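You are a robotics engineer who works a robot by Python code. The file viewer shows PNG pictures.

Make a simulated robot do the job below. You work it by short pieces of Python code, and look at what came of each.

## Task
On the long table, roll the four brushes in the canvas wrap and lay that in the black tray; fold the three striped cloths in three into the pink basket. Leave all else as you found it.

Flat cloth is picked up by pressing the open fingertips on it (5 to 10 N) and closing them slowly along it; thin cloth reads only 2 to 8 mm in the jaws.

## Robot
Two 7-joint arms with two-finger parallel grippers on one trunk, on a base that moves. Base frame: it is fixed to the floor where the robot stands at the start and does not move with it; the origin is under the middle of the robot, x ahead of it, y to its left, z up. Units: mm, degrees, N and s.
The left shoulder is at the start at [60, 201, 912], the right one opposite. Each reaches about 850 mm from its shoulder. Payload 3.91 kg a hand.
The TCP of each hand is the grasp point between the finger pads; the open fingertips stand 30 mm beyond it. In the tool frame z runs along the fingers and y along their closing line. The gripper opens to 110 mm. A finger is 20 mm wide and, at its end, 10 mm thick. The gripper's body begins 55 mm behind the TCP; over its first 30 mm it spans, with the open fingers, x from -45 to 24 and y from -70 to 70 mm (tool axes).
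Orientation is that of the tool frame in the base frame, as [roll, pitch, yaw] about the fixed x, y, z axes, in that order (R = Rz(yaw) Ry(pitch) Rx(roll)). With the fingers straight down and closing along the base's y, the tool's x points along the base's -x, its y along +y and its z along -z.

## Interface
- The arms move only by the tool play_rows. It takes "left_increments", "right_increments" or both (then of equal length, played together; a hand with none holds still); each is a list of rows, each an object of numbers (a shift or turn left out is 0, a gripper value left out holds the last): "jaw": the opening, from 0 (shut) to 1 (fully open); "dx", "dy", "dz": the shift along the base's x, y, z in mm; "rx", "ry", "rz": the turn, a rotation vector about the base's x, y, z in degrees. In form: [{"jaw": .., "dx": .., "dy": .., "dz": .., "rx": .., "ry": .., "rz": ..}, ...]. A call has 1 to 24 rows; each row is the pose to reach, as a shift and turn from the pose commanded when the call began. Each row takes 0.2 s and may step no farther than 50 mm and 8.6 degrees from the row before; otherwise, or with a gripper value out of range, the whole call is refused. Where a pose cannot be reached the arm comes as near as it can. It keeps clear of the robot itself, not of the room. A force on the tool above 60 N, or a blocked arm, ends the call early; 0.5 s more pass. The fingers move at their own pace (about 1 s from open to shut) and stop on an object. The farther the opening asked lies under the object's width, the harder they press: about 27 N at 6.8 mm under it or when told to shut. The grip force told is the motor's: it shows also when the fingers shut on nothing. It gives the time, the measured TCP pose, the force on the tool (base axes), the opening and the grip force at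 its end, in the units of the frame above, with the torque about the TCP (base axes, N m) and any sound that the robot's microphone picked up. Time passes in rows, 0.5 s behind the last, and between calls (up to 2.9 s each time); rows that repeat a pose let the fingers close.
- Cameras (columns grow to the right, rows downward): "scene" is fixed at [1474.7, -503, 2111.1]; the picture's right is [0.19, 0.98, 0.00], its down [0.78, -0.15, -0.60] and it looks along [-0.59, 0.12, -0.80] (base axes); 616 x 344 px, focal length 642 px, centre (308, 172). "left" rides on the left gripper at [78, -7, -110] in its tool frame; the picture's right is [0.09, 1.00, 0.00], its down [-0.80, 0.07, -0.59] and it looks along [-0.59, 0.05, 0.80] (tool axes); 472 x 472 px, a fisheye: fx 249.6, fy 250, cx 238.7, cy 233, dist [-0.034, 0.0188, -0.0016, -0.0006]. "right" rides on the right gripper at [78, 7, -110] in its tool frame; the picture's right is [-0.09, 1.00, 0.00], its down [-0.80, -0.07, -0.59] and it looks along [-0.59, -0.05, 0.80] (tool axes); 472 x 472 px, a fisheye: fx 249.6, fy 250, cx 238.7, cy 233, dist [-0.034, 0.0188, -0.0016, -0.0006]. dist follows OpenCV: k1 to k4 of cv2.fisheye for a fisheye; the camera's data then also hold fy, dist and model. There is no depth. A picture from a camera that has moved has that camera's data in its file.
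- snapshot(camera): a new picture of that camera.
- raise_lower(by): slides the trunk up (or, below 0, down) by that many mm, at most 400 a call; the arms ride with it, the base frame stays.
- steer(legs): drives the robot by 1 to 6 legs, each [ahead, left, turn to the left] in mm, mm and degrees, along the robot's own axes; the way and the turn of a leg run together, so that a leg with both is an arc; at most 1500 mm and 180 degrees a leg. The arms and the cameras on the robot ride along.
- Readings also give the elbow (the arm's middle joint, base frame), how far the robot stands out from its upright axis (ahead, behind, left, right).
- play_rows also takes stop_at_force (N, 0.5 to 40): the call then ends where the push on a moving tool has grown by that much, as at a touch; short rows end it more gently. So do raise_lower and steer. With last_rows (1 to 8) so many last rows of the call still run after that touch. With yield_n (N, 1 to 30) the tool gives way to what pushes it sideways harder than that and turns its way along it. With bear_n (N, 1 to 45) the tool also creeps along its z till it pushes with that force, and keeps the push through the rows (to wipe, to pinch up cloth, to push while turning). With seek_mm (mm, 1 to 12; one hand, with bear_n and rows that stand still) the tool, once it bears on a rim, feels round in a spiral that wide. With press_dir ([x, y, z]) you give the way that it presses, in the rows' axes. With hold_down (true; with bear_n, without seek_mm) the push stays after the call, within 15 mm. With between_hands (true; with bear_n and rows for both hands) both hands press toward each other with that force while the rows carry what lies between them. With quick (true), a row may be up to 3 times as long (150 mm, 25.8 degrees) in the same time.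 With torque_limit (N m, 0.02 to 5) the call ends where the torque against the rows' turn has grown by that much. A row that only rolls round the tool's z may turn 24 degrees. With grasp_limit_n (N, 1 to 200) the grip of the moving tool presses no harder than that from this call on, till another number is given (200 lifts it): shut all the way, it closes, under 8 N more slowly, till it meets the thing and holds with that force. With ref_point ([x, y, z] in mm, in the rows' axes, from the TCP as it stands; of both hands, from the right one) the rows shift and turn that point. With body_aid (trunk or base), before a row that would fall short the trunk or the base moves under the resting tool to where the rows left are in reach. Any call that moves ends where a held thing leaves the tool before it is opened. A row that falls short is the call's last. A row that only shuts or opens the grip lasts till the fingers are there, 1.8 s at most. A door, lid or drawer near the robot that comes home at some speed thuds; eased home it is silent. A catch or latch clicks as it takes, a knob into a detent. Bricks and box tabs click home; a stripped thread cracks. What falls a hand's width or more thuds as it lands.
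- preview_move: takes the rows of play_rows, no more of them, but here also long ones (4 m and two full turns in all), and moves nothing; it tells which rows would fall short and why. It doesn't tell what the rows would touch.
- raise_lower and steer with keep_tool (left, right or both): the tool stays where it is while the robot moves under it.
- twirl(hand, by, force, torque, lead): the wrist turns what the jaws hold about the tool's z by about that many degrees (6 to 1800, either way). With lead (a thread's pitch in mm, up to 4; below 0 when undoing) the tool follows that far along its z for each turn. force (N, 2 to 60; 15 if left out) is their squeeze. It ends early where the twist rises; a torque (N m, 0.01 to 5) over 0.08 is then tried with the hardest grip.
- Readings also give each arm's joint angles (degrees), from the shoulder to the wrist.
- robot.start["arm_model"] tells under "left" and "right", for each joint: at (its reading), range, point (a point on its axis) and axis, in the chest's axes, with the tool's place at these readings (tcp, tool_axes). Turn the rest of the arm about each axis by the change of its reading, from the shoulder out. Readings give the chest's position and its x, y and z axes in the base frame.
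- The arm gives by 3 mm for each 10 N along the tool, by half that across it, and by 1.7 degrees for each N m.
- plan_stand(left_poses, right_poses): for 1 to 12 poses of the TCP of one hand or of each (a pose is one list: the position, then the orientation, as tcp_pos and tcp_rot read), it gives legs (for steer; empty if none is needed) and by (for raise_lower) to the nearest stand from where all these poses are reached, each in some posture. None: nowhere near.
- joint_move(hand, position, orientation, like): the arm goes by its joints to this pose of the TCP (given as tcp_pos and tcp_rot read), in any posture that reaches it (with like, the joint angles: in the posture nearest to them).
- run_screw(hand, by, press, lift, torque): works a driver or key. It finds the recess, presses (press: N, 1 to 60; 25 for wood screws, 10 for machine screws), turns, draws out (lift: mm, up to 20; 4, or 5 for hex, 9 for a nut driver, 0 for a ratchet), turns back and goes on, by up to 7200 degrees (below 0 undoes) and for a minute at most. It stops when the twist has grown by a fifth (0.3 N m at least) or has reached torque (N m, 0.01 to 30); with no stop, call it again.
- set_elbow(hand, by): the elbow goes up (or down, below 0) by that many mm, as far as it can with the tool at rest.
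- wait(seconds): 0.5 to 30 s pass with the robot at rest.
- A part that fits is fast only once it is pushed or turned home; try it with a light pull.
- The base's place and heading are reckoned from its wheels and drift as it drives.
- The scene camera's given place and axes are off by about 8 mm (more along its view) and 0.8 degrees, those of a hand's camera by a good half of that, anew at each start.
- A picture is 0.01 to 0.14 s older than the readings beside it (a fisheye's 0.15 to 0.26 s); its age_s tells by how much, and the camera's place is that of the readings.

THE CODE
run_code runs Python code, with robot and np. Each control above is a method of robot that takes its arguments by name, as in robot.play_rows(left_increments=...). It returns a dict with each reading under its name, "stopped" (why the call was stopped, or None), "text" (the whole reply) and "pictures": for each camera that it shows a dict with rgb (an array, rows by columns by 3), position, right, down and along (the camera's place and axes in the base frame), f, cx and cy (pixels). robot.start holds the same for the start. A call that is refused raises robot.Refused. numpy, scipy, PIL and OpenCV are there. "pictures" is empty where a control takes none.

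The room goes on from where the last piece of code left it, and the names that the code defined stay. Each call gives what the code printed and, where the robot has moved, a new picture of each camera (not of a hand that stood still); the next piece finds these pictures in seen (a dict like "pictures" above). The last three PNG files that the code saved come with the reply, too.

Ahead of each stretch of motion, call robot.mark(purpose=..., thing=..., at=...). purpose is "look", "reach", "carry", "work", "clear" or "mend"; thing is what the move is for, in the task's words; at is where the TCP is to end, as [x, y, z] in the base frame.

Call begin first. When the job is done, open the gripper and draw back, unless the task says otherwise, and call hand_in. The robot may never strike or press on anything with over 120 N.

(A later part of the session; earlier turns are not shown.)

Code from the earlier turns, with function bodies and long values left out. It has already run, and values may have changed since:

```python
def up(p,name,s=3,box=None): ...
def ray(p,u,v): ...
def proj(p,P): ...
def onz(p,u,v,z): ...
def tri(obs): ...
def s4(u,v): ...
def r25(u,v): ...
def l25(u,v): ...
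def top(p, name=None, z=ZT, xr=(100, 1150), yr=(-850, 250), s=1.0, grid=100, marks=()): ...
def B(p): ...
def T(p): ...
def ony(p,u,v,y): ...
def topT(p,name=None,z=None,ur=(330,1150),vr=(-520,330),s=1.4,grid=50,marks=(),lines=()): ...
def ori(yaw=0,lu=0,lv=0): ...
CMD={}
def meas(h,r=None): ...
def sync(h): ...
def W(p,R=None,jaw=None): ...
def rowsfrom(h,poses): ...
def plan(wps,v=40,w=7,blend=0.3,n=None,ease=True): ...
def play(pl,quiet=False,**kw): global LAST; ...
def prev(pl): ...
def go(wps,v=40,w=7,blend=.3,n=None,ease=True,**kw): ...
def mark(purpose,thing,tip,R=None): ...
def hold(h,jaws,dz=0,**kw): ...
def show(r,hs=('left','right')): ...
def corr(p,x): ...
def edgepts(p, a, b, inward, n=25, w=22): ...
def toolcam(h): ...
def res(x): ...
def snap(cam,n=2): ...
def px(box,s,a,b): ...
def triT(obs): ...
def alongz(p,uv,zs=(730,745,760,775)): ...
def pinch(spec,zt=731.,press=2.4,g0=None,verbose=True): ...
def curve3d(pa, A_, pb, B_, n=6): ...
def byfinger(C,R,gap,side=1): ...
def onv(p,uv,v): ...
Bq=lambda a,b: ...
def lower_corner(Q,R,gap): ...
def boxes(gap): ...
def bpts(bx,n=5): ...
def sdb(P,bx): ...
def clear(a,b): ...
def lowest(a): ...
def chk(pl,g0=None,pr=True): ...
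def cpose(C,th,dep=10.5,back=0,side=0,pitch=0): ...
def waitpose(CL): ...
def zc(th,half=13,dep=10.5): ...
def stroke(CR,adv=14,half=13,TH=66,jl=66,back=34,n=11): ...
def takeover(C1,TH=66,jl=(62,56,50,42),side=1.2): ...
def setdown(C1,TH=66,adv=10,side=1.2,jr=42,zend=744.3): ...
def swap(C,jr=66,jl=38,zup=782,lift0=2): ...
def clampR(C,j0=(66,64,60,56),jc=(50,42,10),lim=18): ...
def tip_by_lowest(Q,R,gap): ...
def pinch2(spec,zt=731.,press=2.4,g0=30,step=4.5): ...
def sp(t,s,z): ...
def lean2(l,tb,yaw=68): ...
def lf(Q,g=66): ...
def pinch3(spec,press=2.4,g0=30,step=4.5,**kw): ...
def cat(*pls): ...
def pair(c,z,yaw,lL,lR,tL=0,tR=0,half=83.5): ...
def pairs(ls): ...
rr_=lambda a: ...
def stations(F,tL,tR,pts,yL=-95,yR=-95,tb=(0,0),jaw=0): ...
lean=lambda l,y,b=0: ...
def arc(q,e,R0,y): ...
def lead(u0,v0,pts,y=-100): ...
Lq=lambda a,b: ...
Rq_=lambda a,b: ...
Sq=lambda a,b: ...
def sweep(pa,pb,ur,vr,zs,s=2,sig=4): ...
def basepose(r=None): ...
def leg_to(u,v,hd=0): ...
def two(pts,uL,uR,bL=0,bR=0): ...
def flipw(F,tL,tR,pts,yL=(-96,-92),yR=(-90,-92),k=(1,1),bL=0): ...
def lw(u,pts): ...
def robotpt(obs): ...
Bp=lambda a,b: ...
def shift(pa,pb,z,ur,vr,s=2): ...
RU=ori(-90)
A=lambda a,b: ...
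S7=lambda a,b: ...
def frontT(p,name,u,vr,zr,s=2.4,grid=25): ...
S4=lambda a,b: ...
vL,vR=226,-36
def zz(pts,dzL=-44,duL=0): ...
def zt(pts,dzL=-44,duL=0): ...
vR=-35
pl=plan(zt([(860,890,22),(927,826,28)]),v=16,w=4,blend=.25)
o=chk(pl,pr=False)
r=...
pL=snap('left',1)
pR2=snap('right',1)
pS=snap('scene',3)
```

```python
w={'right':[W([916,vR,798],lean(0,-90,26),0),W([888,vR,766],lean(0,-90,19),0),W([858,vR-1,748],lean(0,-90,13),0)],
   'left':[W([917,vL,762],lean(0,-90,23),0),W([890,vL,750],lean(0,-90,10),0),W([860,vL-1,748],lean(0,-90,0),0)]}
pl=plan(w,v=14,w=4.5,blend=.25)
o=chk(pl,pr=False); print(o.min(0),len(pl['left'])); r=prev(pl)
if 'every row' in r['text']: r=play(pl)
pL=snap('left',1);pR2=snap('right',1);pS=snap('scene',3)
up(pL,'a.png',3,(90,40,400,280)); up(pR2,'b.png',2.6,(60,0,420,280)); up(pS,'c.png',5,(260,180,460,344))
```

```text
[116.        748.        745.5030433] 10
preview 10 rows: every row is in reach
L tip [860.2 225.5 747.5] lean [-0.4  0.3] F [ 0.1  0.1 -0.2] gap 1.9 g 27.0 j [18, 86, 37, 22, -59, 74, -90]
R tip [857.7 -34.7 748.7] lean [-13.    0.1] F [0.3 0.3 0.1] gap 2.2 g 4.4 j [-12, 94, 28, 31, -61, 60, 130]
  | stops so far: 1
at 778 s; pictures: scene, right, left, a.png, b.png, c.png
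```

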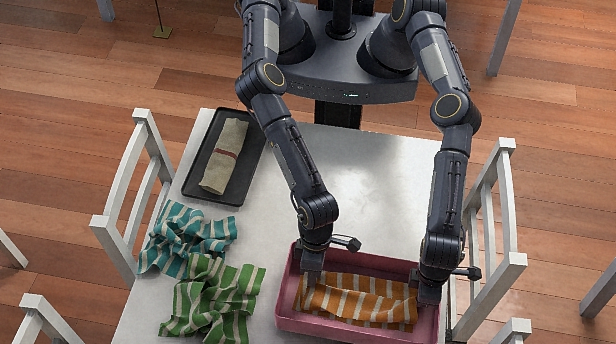

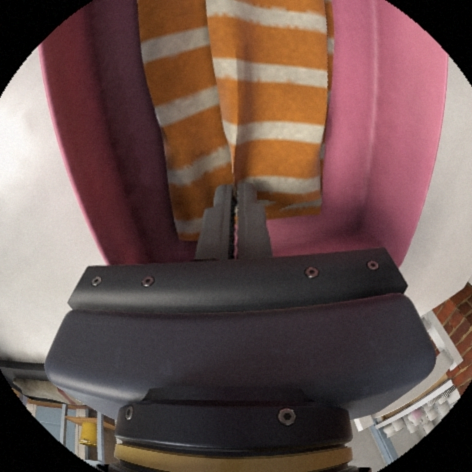

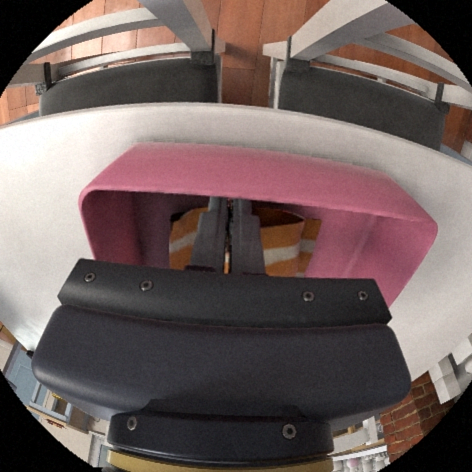

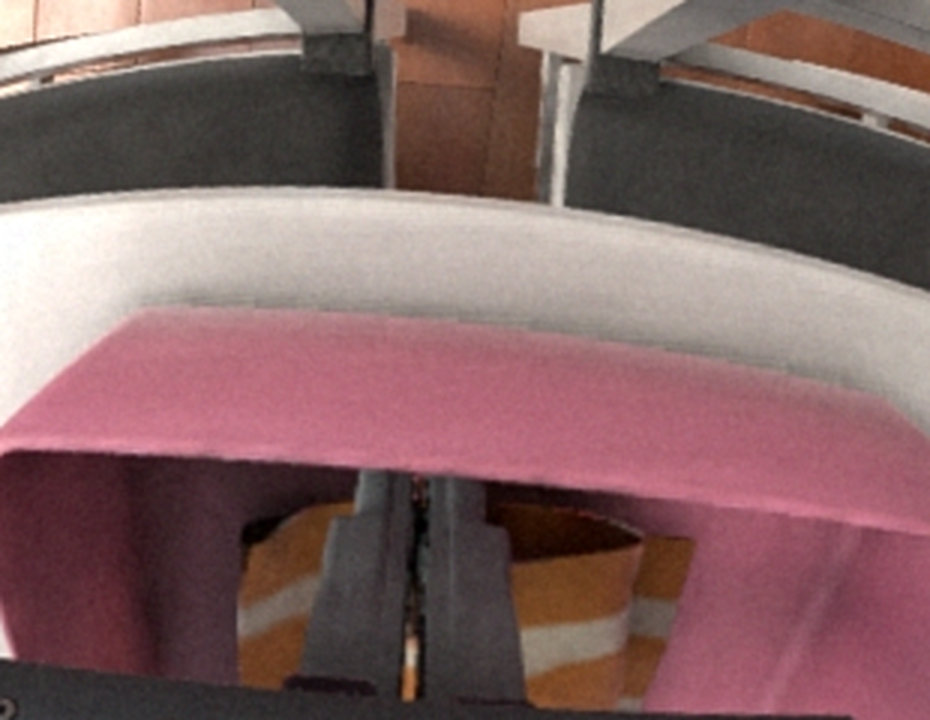

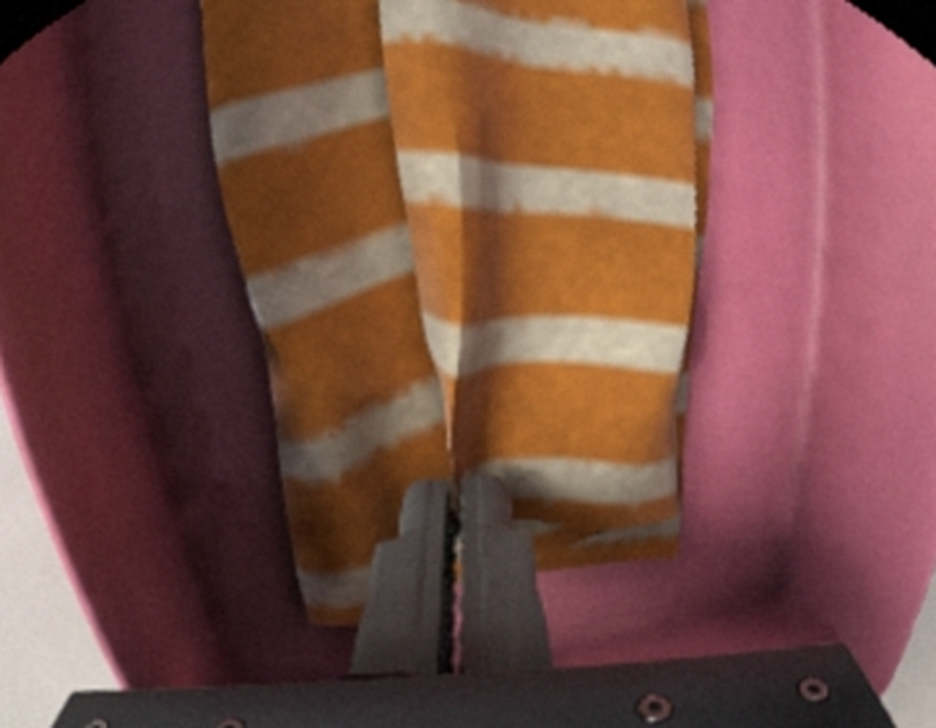

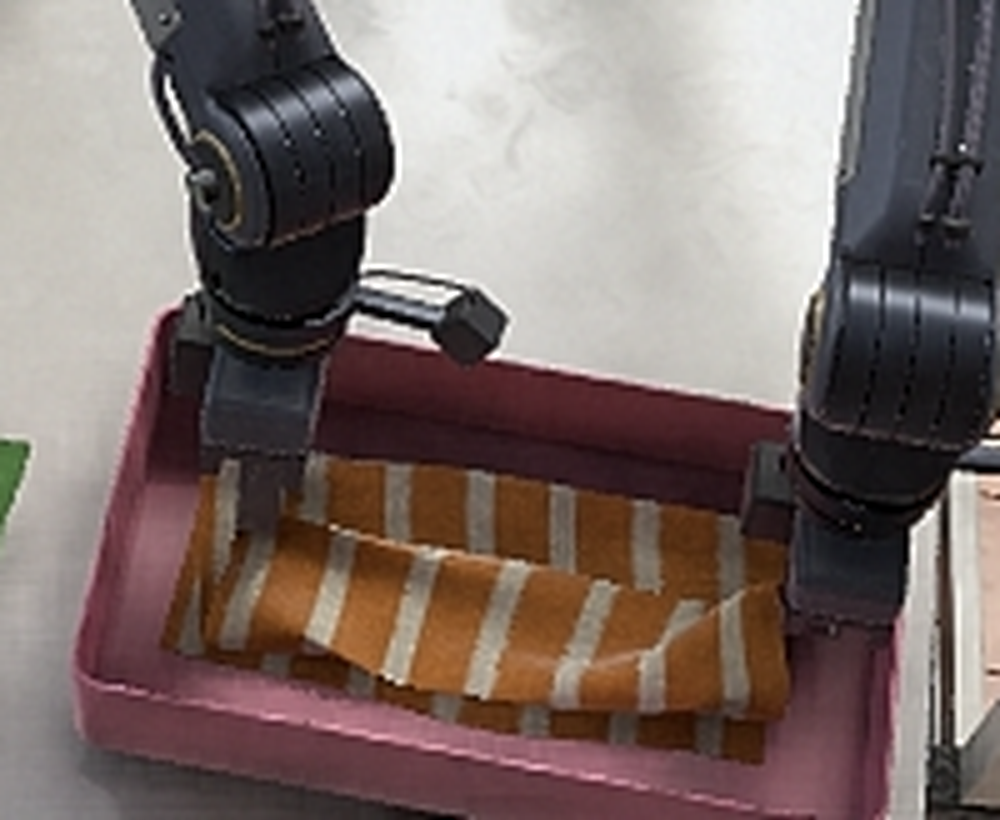

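```python
pS=snap('scene',6); pR2=snap('right',2)
topT(pS,'a.png',z=745,ur=(780,970),vr=(-100,260),s=3,grid=20)
topT(pR2,'c.png',z=745,ur=(780,970),vr=(-100,160),s=3.6,grid=20)
```

```text
at 778 s; pictures: a.png, c.png
```

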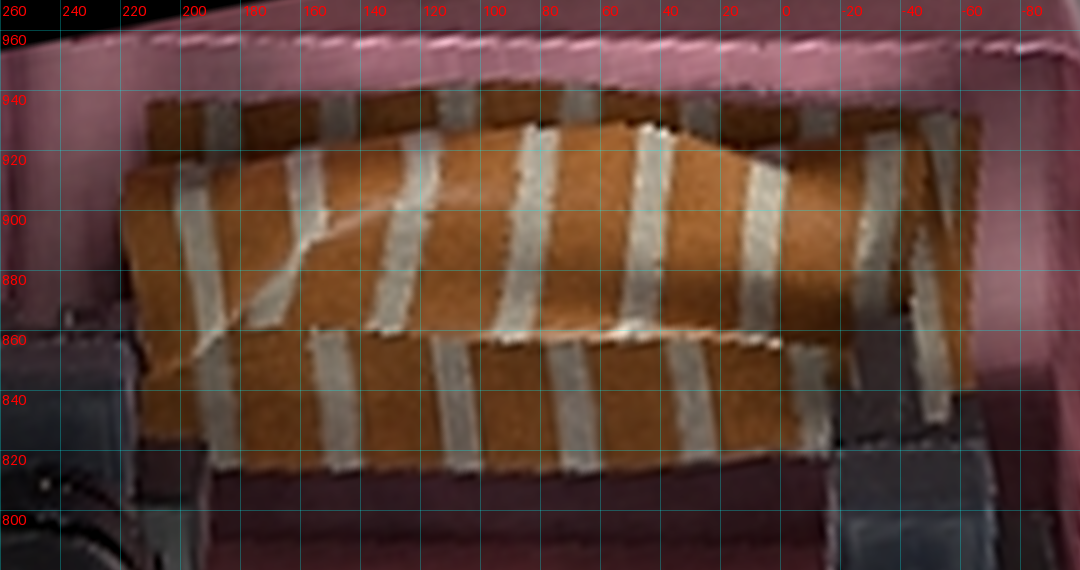

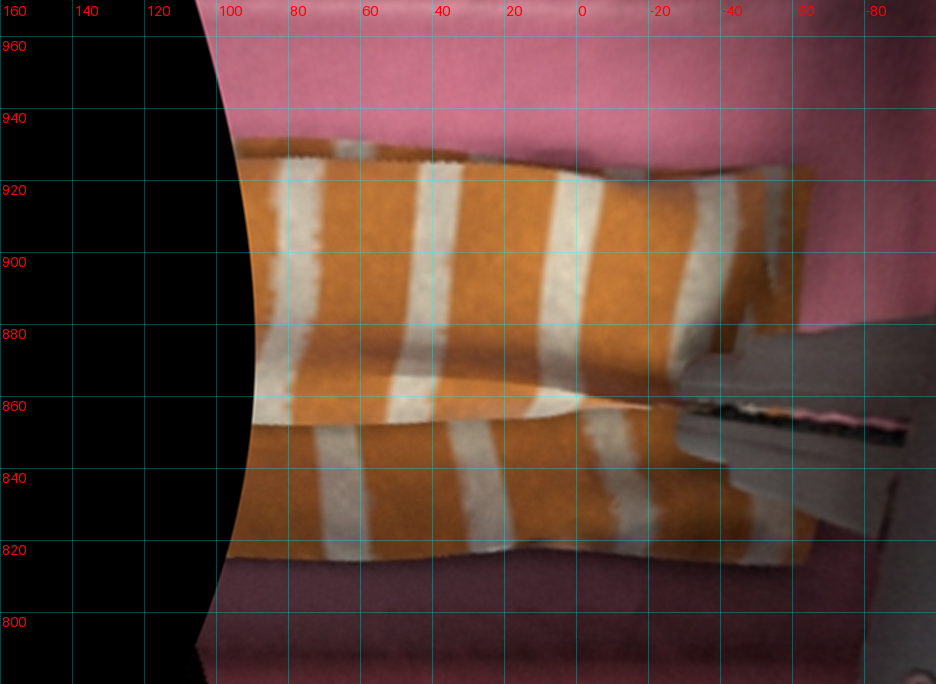

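```python
mark('work','orange striped cloth',(850,vR,748),lean(0,-90,13))
w={'right':[W([880,vR,790],lean(0,-90,19),0),W([912,vR,830],lean(0,-90,26),0),W([931,vR,847],lean(0,-90,29),0)],
   'left':[W([880,vL-2,765],lean(0,-90,12),0),W([912,vL-2,790],lean(0,-90,23),0),W([931,vL-2,805],lean(0,-90,28),0)]}
pl=plan(w,v=16,w=5,blend=.25)
r=prev(pl)
if 'every row' in r['text']: r=play(pl)
pL=snap('left',1);pR2=snap('right',1);pS=snap('scene',3)
topT(pS,'a.png',z=742,ur=(780,970),vr=(-100,260),s=3,grid=20)
topT(pR2,'c.png',z=740,ur=(780,970),vr=(-100,160),s=3.6,grid=20); up(pL,'b.png',3,(40,40,330,280))
```

```text
preview 10 rows: every row is in reach
L tip [930.1 224.  804.3] lean [-28.3   0.2] F [ 1.5 -1.2  0.5] gap 1.9 g 26.9 j [25, 74, 37, 48, -68, 42, -74]
R tip [930.3 -33.9 847. ] lean [-28.7   0.2] F [-0.1  0.4 -0.6] gap 2.2 g 4.0 j [-15, 88, 26, 28, -67, 54, 132]
  | stops so far: 1
at 780 s; pictures: scene, right, left, a.png, c.png, b.png
```

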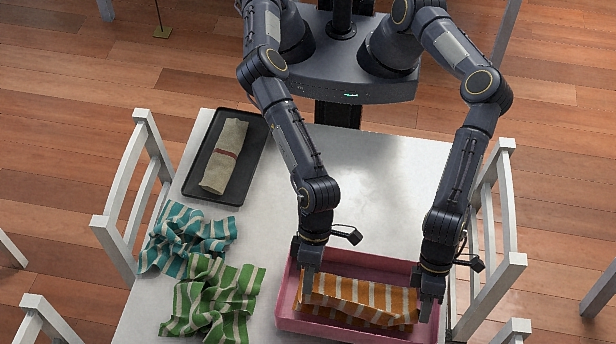

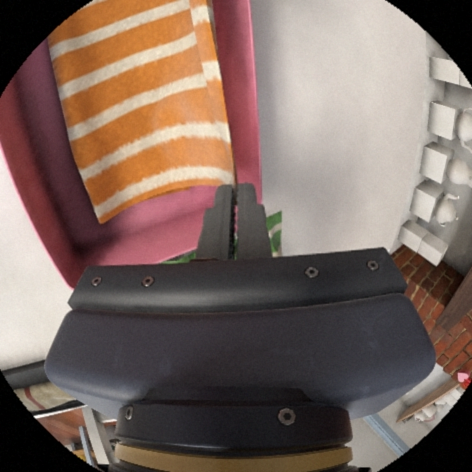

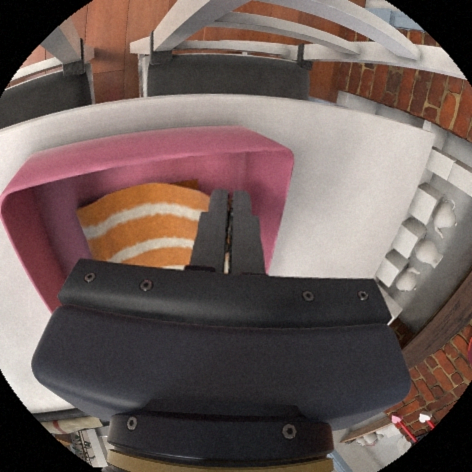

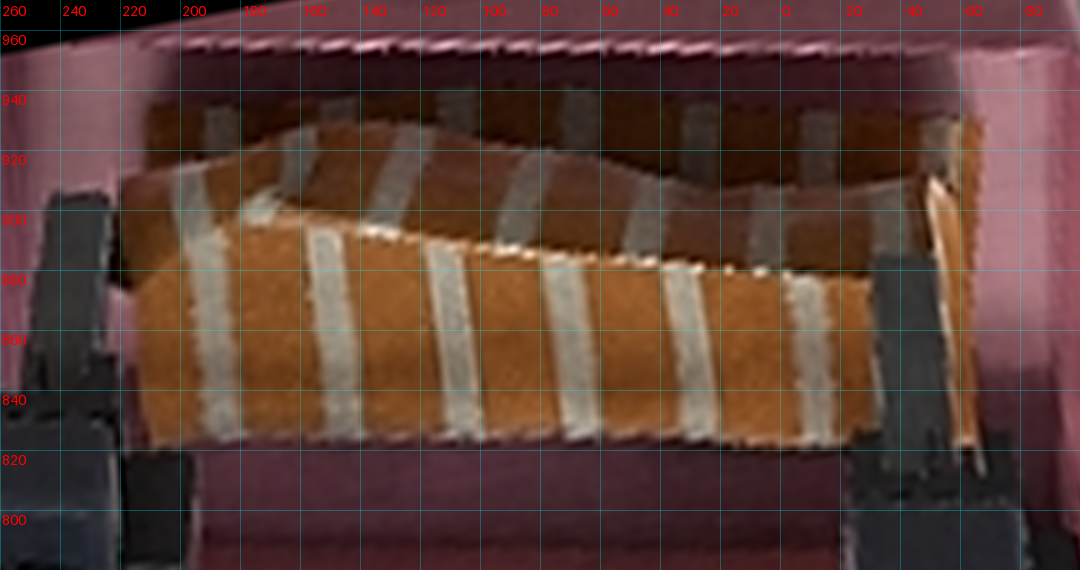

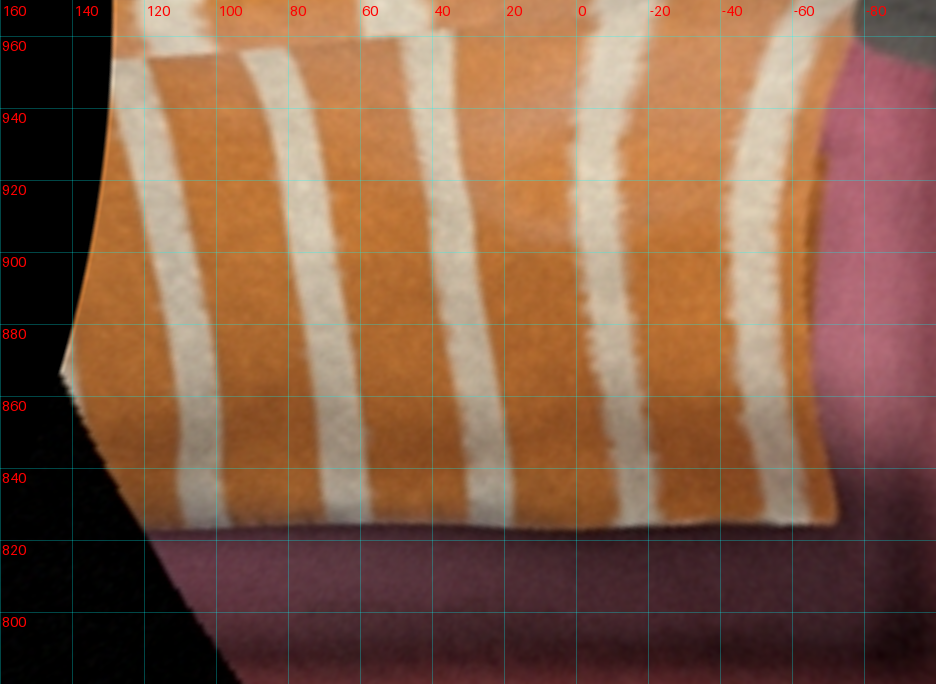

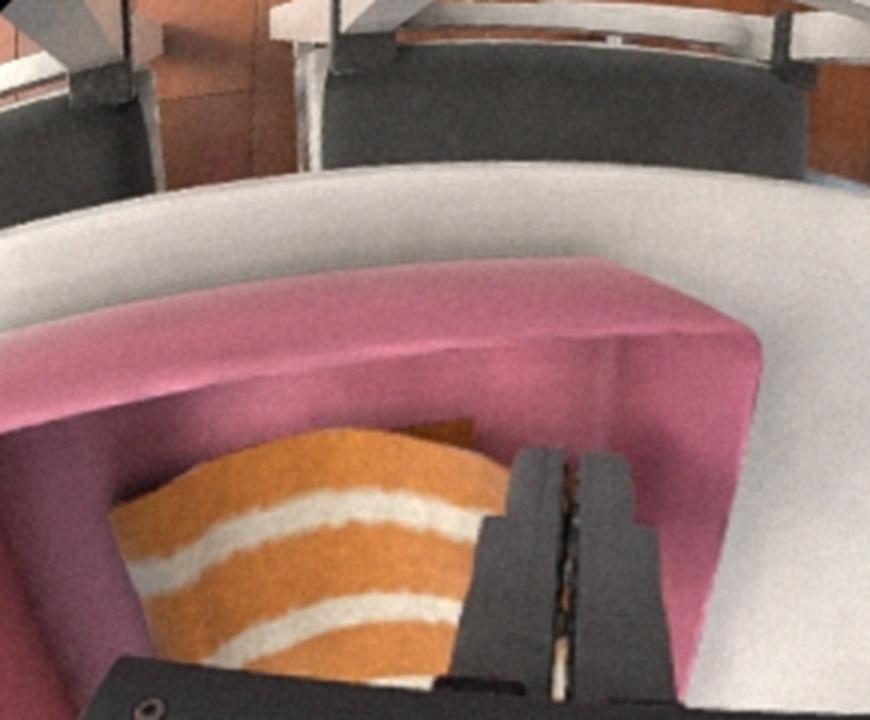

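```python
w={'right':[W([926,-40,815],lean(0,-90,28),0),W([902,-46,780],lean(0,-90,22),0),W([872,-49,757],lean(0,-90,17),0),W([847,-50,748],lean(0,-90,12),0)],
   'left':[W([928,218,773],lean(0,-90,25),0),W([906,212,754],lean(0,-90,15),0),W([880,210,749],lean(0,-90,6),0),W([854,209,748],lean(0,-90,0),0)]}
pl=plan(w,v=14,w=4.5,blend=.25)
r=prev(pl)
if 'every row' in r['text']: r=play(pl)
pL=snap('left',1);pR2=snap('right',1);pS=snap('scene',4)
topT(pS,'a.png',z=745,ur=(780,970),vr=(-100,260),s=3,grid=20)
topT(pR2,'c.png',z=745,ur=(780,970),vr=(-100,160),s=3.6,grid=20); up(pL,'b.png',4,(130,130,350,280))
```

```text
preview 12 rows: every row is in reach
L tip [854.  208.7 747.5] lean [-0.1  0.2] F [-0.5  0.4  0. ] gap 1.9 g 26.4 j [19, 84, 36, 29, -59, 73, -85]
R tip [846.8 -49.7 748.8] lean [-12.1   0.3] F [0.6 0.2 0.4] gap 2.2 g 4.5 j [-9, 90, 29, 39, -63, 59, 133]
  | stops so far: 1
at 783 s; pictures: scene, right, left, a.png, c.png, b.png
```

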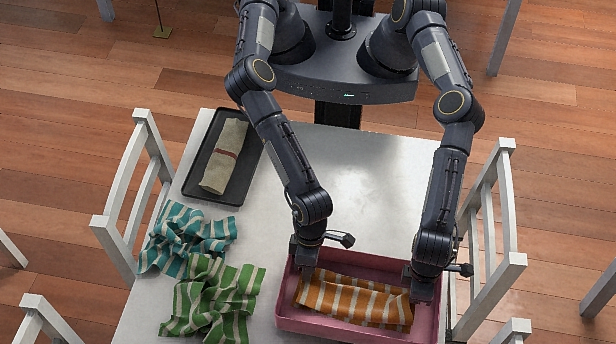

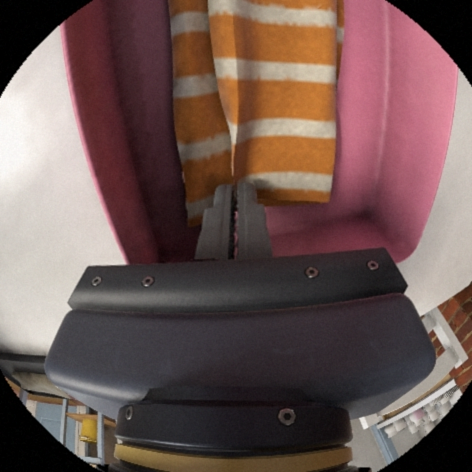

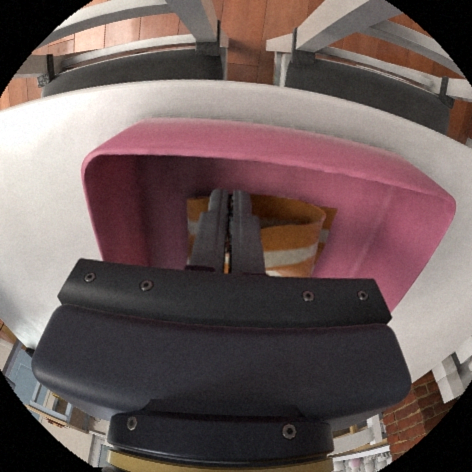

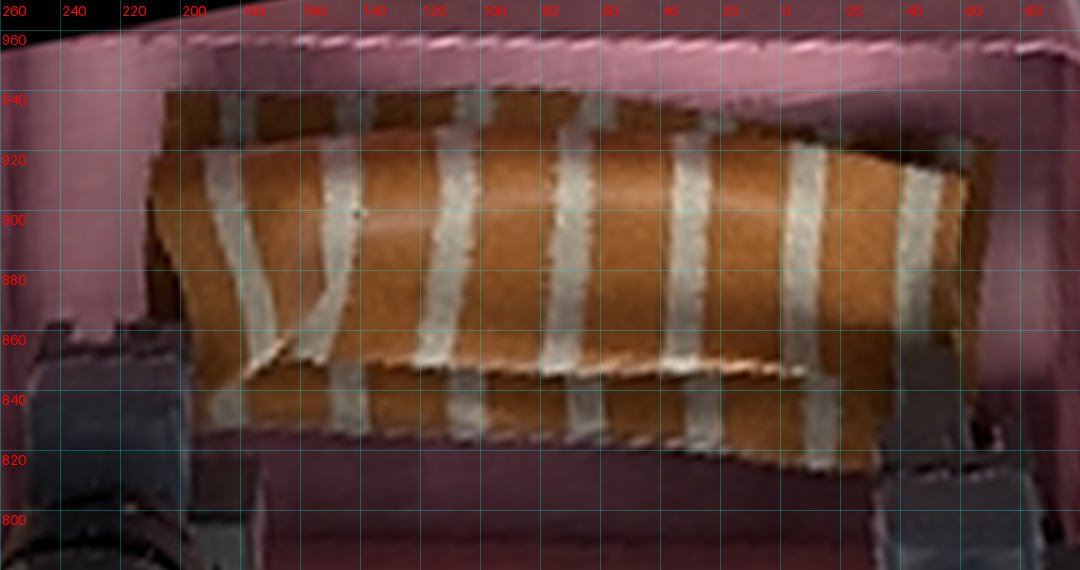

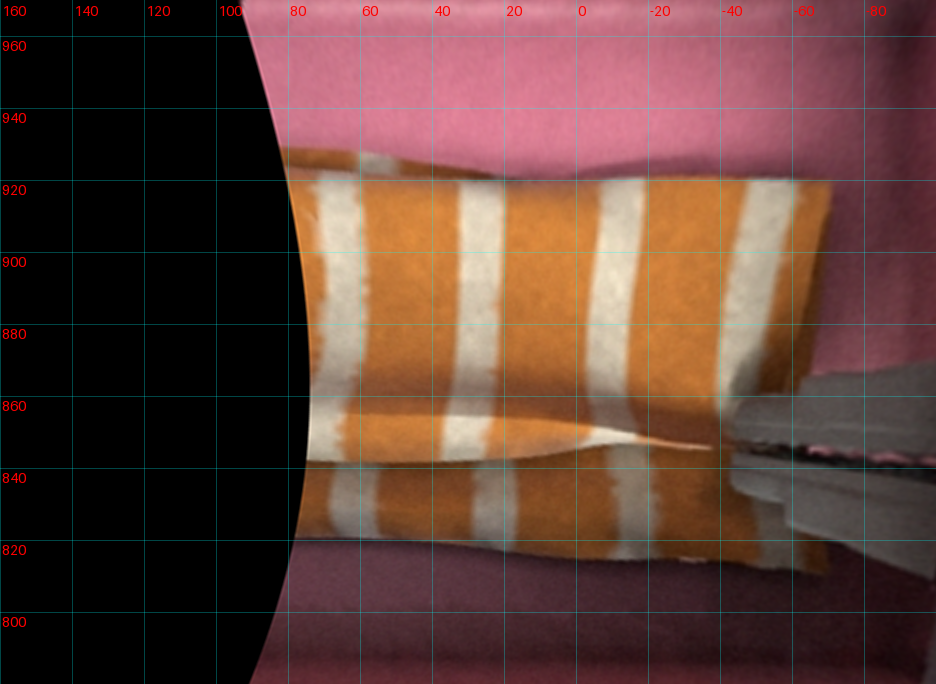

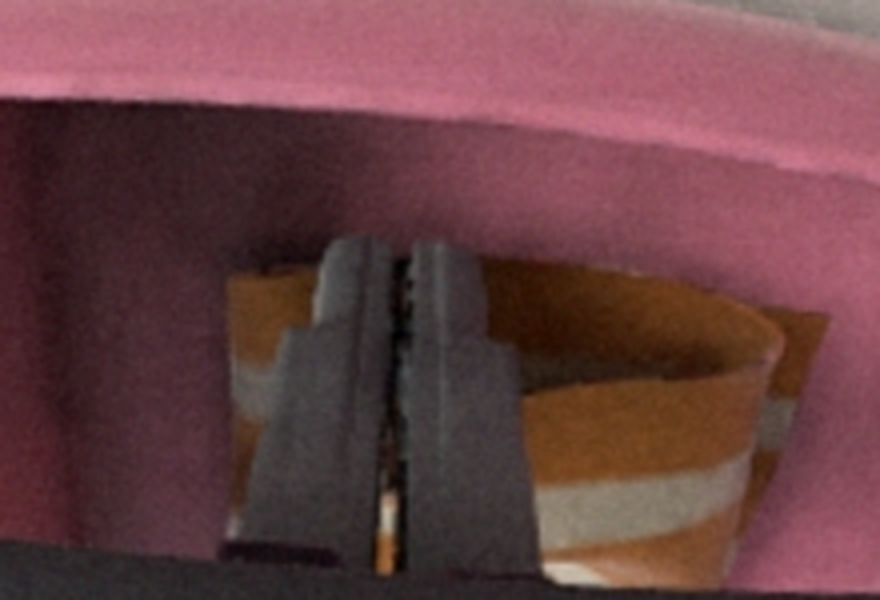

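```python
(pL0,RL0),(pR0,RR0)=CMD['left'],CMD['right']
mark('clear','orange striped cloth',(830,-50,830),RR0)
r=play({'left':[(pL0+[-6,0,0],RL0,16)],'right':[(pR0+[-7,0,1],RR0,18)]},quiet=True)
pl=plan({'left':[W(pL0+[-22,0,3],RL0,16),W(pL0+[-32,1,20],RL0,16),W([822,205,835],lean(0,-90,4),20)],
         'right':[W(pR0+[-18,0,6],RR0,18),W(pR0+[-24,0,22],lean(0,-90,10),18),W([825,-45,835],lean(0,-90,10),20)]},v=16,w=5,blend=.25)
r=prev(pl)
if 'every row' in r['text']: r=play(pl)
pL=snap('left',2);pR2=snap('right',2);pS=snap('scene',4)
topT(pS,'a.png',z=745,ur=(780,970),vr=(-100,260),s=3,grid=20)
topT(pR2,'c.png',z=745,ur=(780,970),vr=(-100,160),s=3.6,grid=20); up(pL,'b.png',4,(130,100,350,280))
```

```text
preview 9 rows: every row is in reach
L tip [821.7 205.2 834.4] lean [-4.   0.1] F [ 0.1  0.1 -0.2] gap 19.8 g 0.2 j [25, 67, 39, 56, -60, 69, -73]
R tip [824.2 -43.8 834.3] lean [-9.9  0.3] F [-0.3 -0.  -0.4] gap 18.2 g 0.1 j [-10, 80, 31, 47, -61, 66, 136]
  | stops so far: 1
at 788 s; pictures: scene, right, left, a.png, c.png, b.png
```

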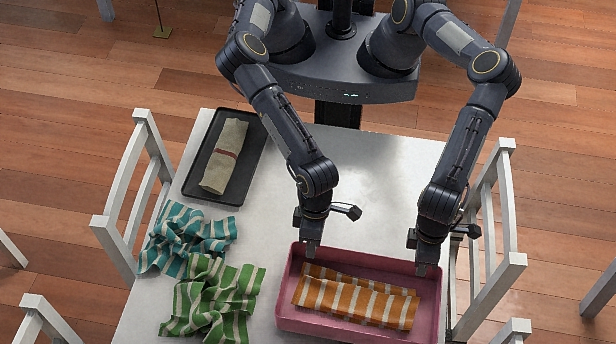

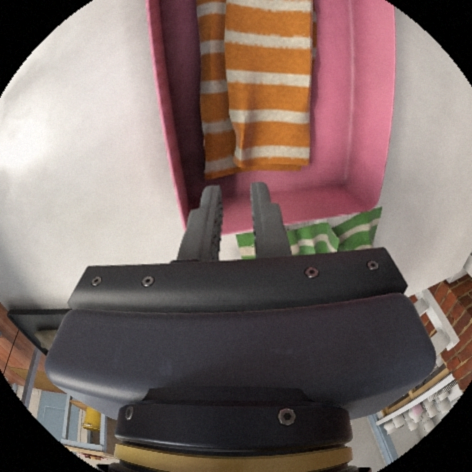

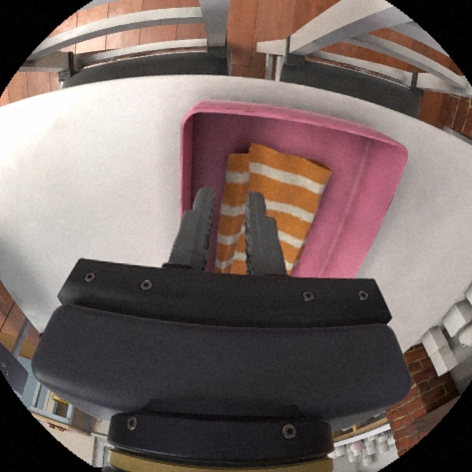

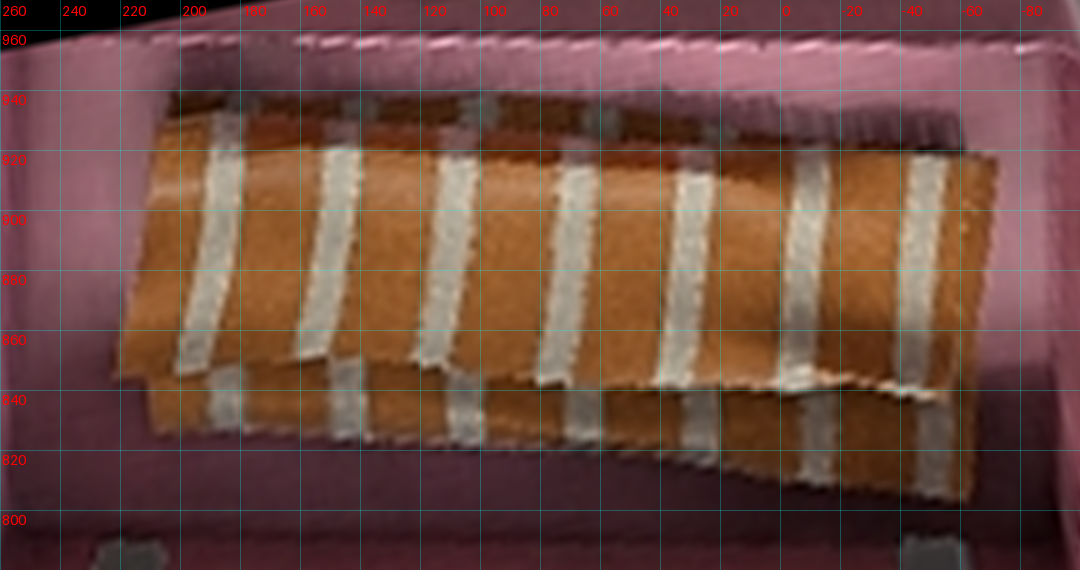

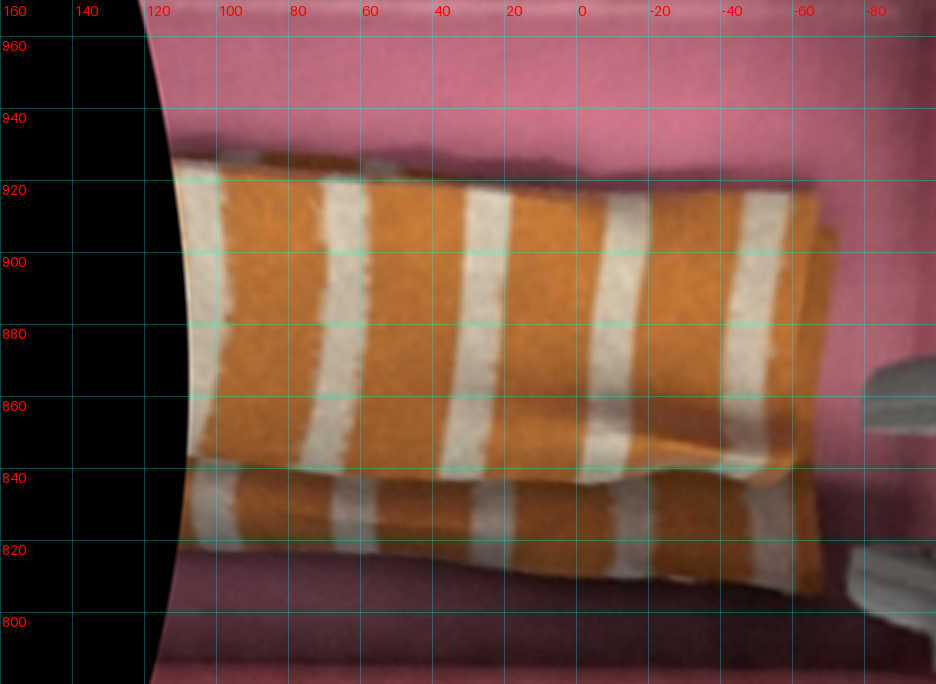

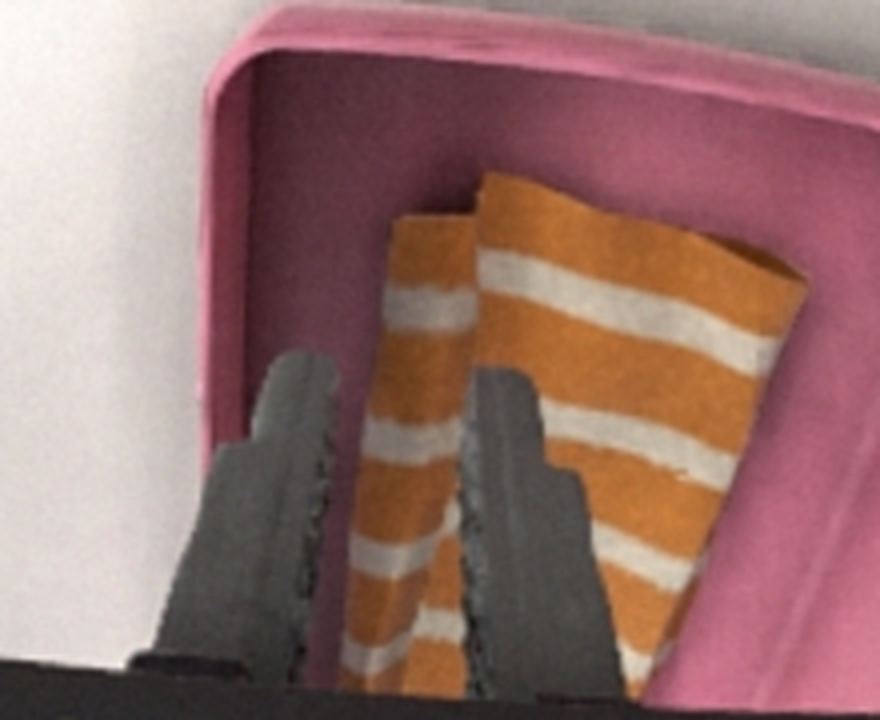

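```python
pS=snap('scene',8); topT(pS,'a.png',z=738,ur=(650,1070),vr=(-490,-110),s=2.4,grid=25)
up(pS,'b.png',8,(125,190,250,290))
# right chair: top rail and posts
up(pS,'c.png',5,(70,90,200,300))
```

```text
at 788 s; pictures: a.png, b.png, c.png
```

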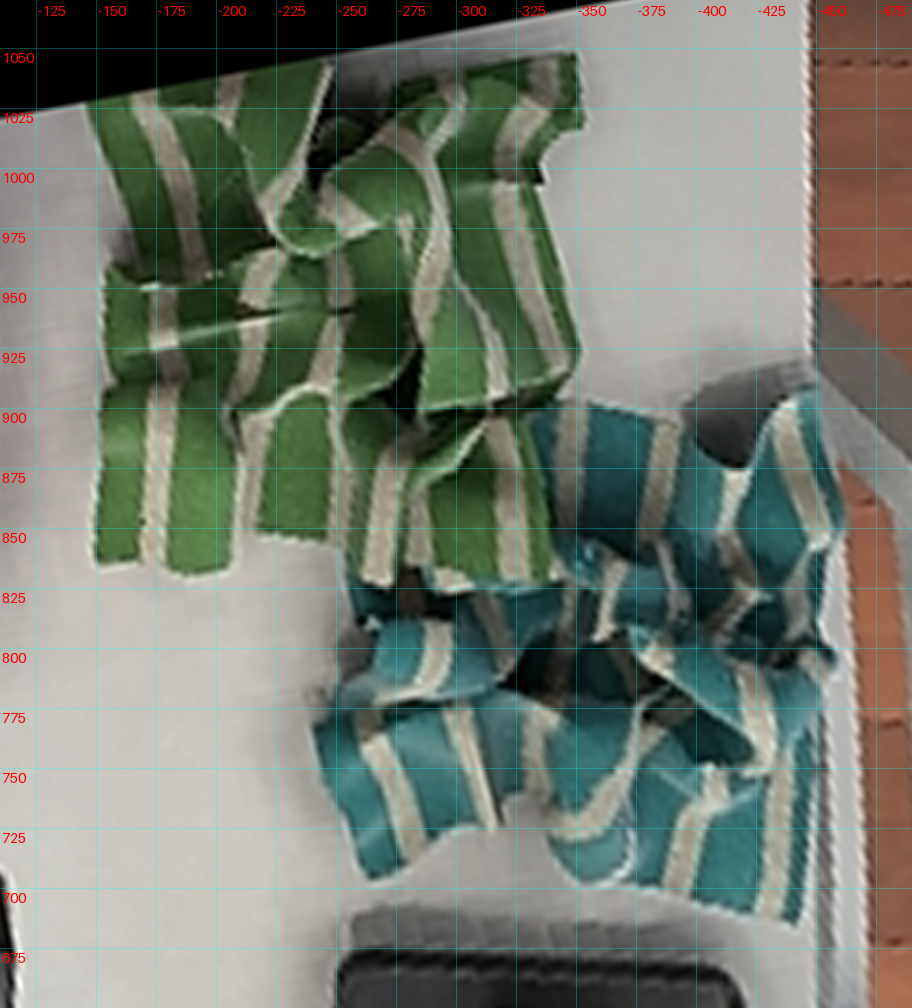

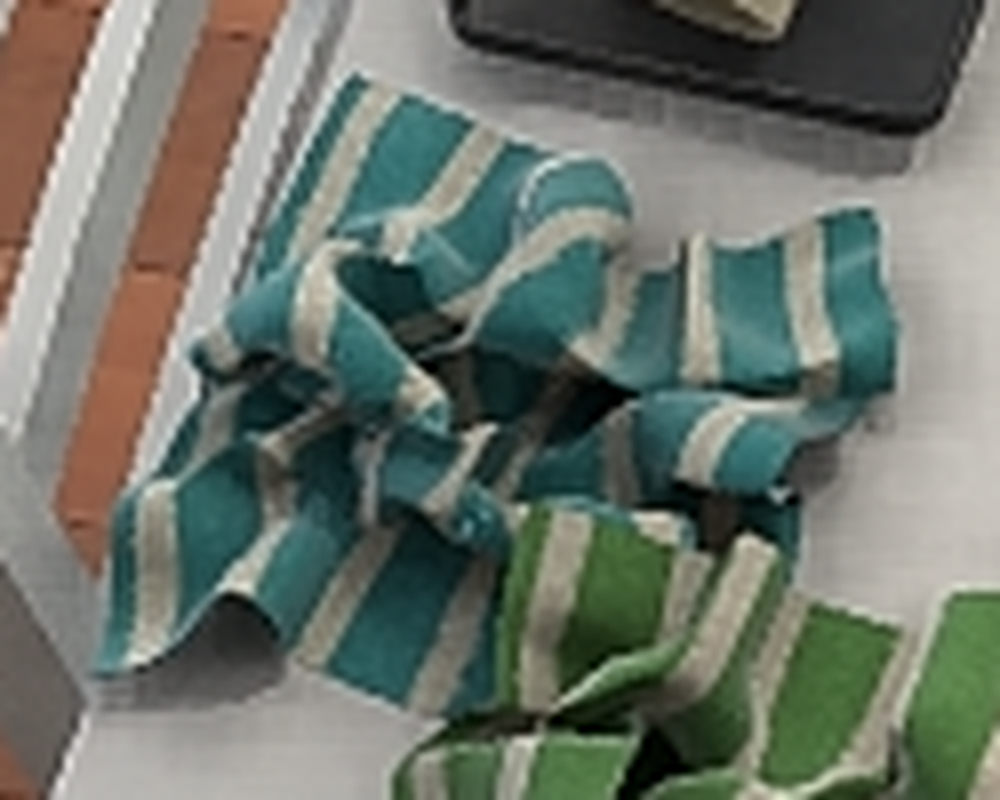

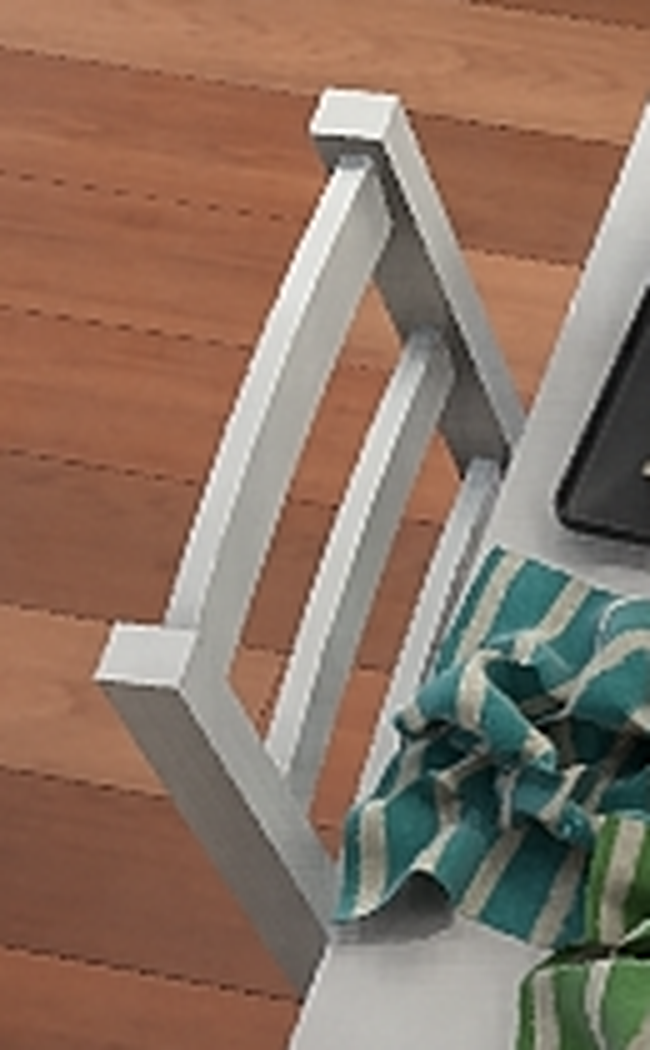

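```python
sync('left'); sync('right')
mark('reach','teal striped cloth',(700,-434,731),RU)
pl=plan({'left':[W([785,60,862],lean(2,-90,4),22),W([722,-200,840],lean(6,-88,1),24),W([716,-250,795],lean(6,-86),24)],
         'right':[W([775,-190,862],lean(0,-90,6),22),W([706,-395,840],ori(-92),24),W([700,-434,790],ori(-93),24)]},v=40,w=8,blend=.4)
o=chk(pl,pr=False); print(o.min(0),len(pl['left'])); r=prev(pl)
if 'every row' in r['text'] and o[:,0].min()>8: r=play(pl); print(T(r['right_elbow']))
pL=snap('left',3);pR2=snap('right',3)
topT(pL,'a.png',z=732,ur=(665,795),vr=(-330,-210),s=7,grid=10)
topT(pR2,'b.png',z=732,ur=(650,780),vr=(-480,-360),s=7,grid=10)
up(pR2,'c.png',3,(130,0,400,260))
```

```text
[ 48.33592624 793.79684781 790.        ] 14
preview 14 rows: every row is in reach
L tip [ 716.7 -249.8  795.2] lean [-0.4  5.8] F [-0.3  0.3  0.1] gap 23.0 g 0.0 j [-18, 88, 39, 49, -59, 67, -29]
R tip [ 700.9 -433.9  791.1] lean [-0.1 -0.2] F [ 0.4  0.1 -0.3] gap 24.3 g 0.1 j [39, 55, 32, 83, -58, 55, 110]
  | stops so far: 1
[ 453.69441411 -511.5529089  1205.9       ]
at 791 s; pictures: scene, right, left, a.png, b.png, c.png
```

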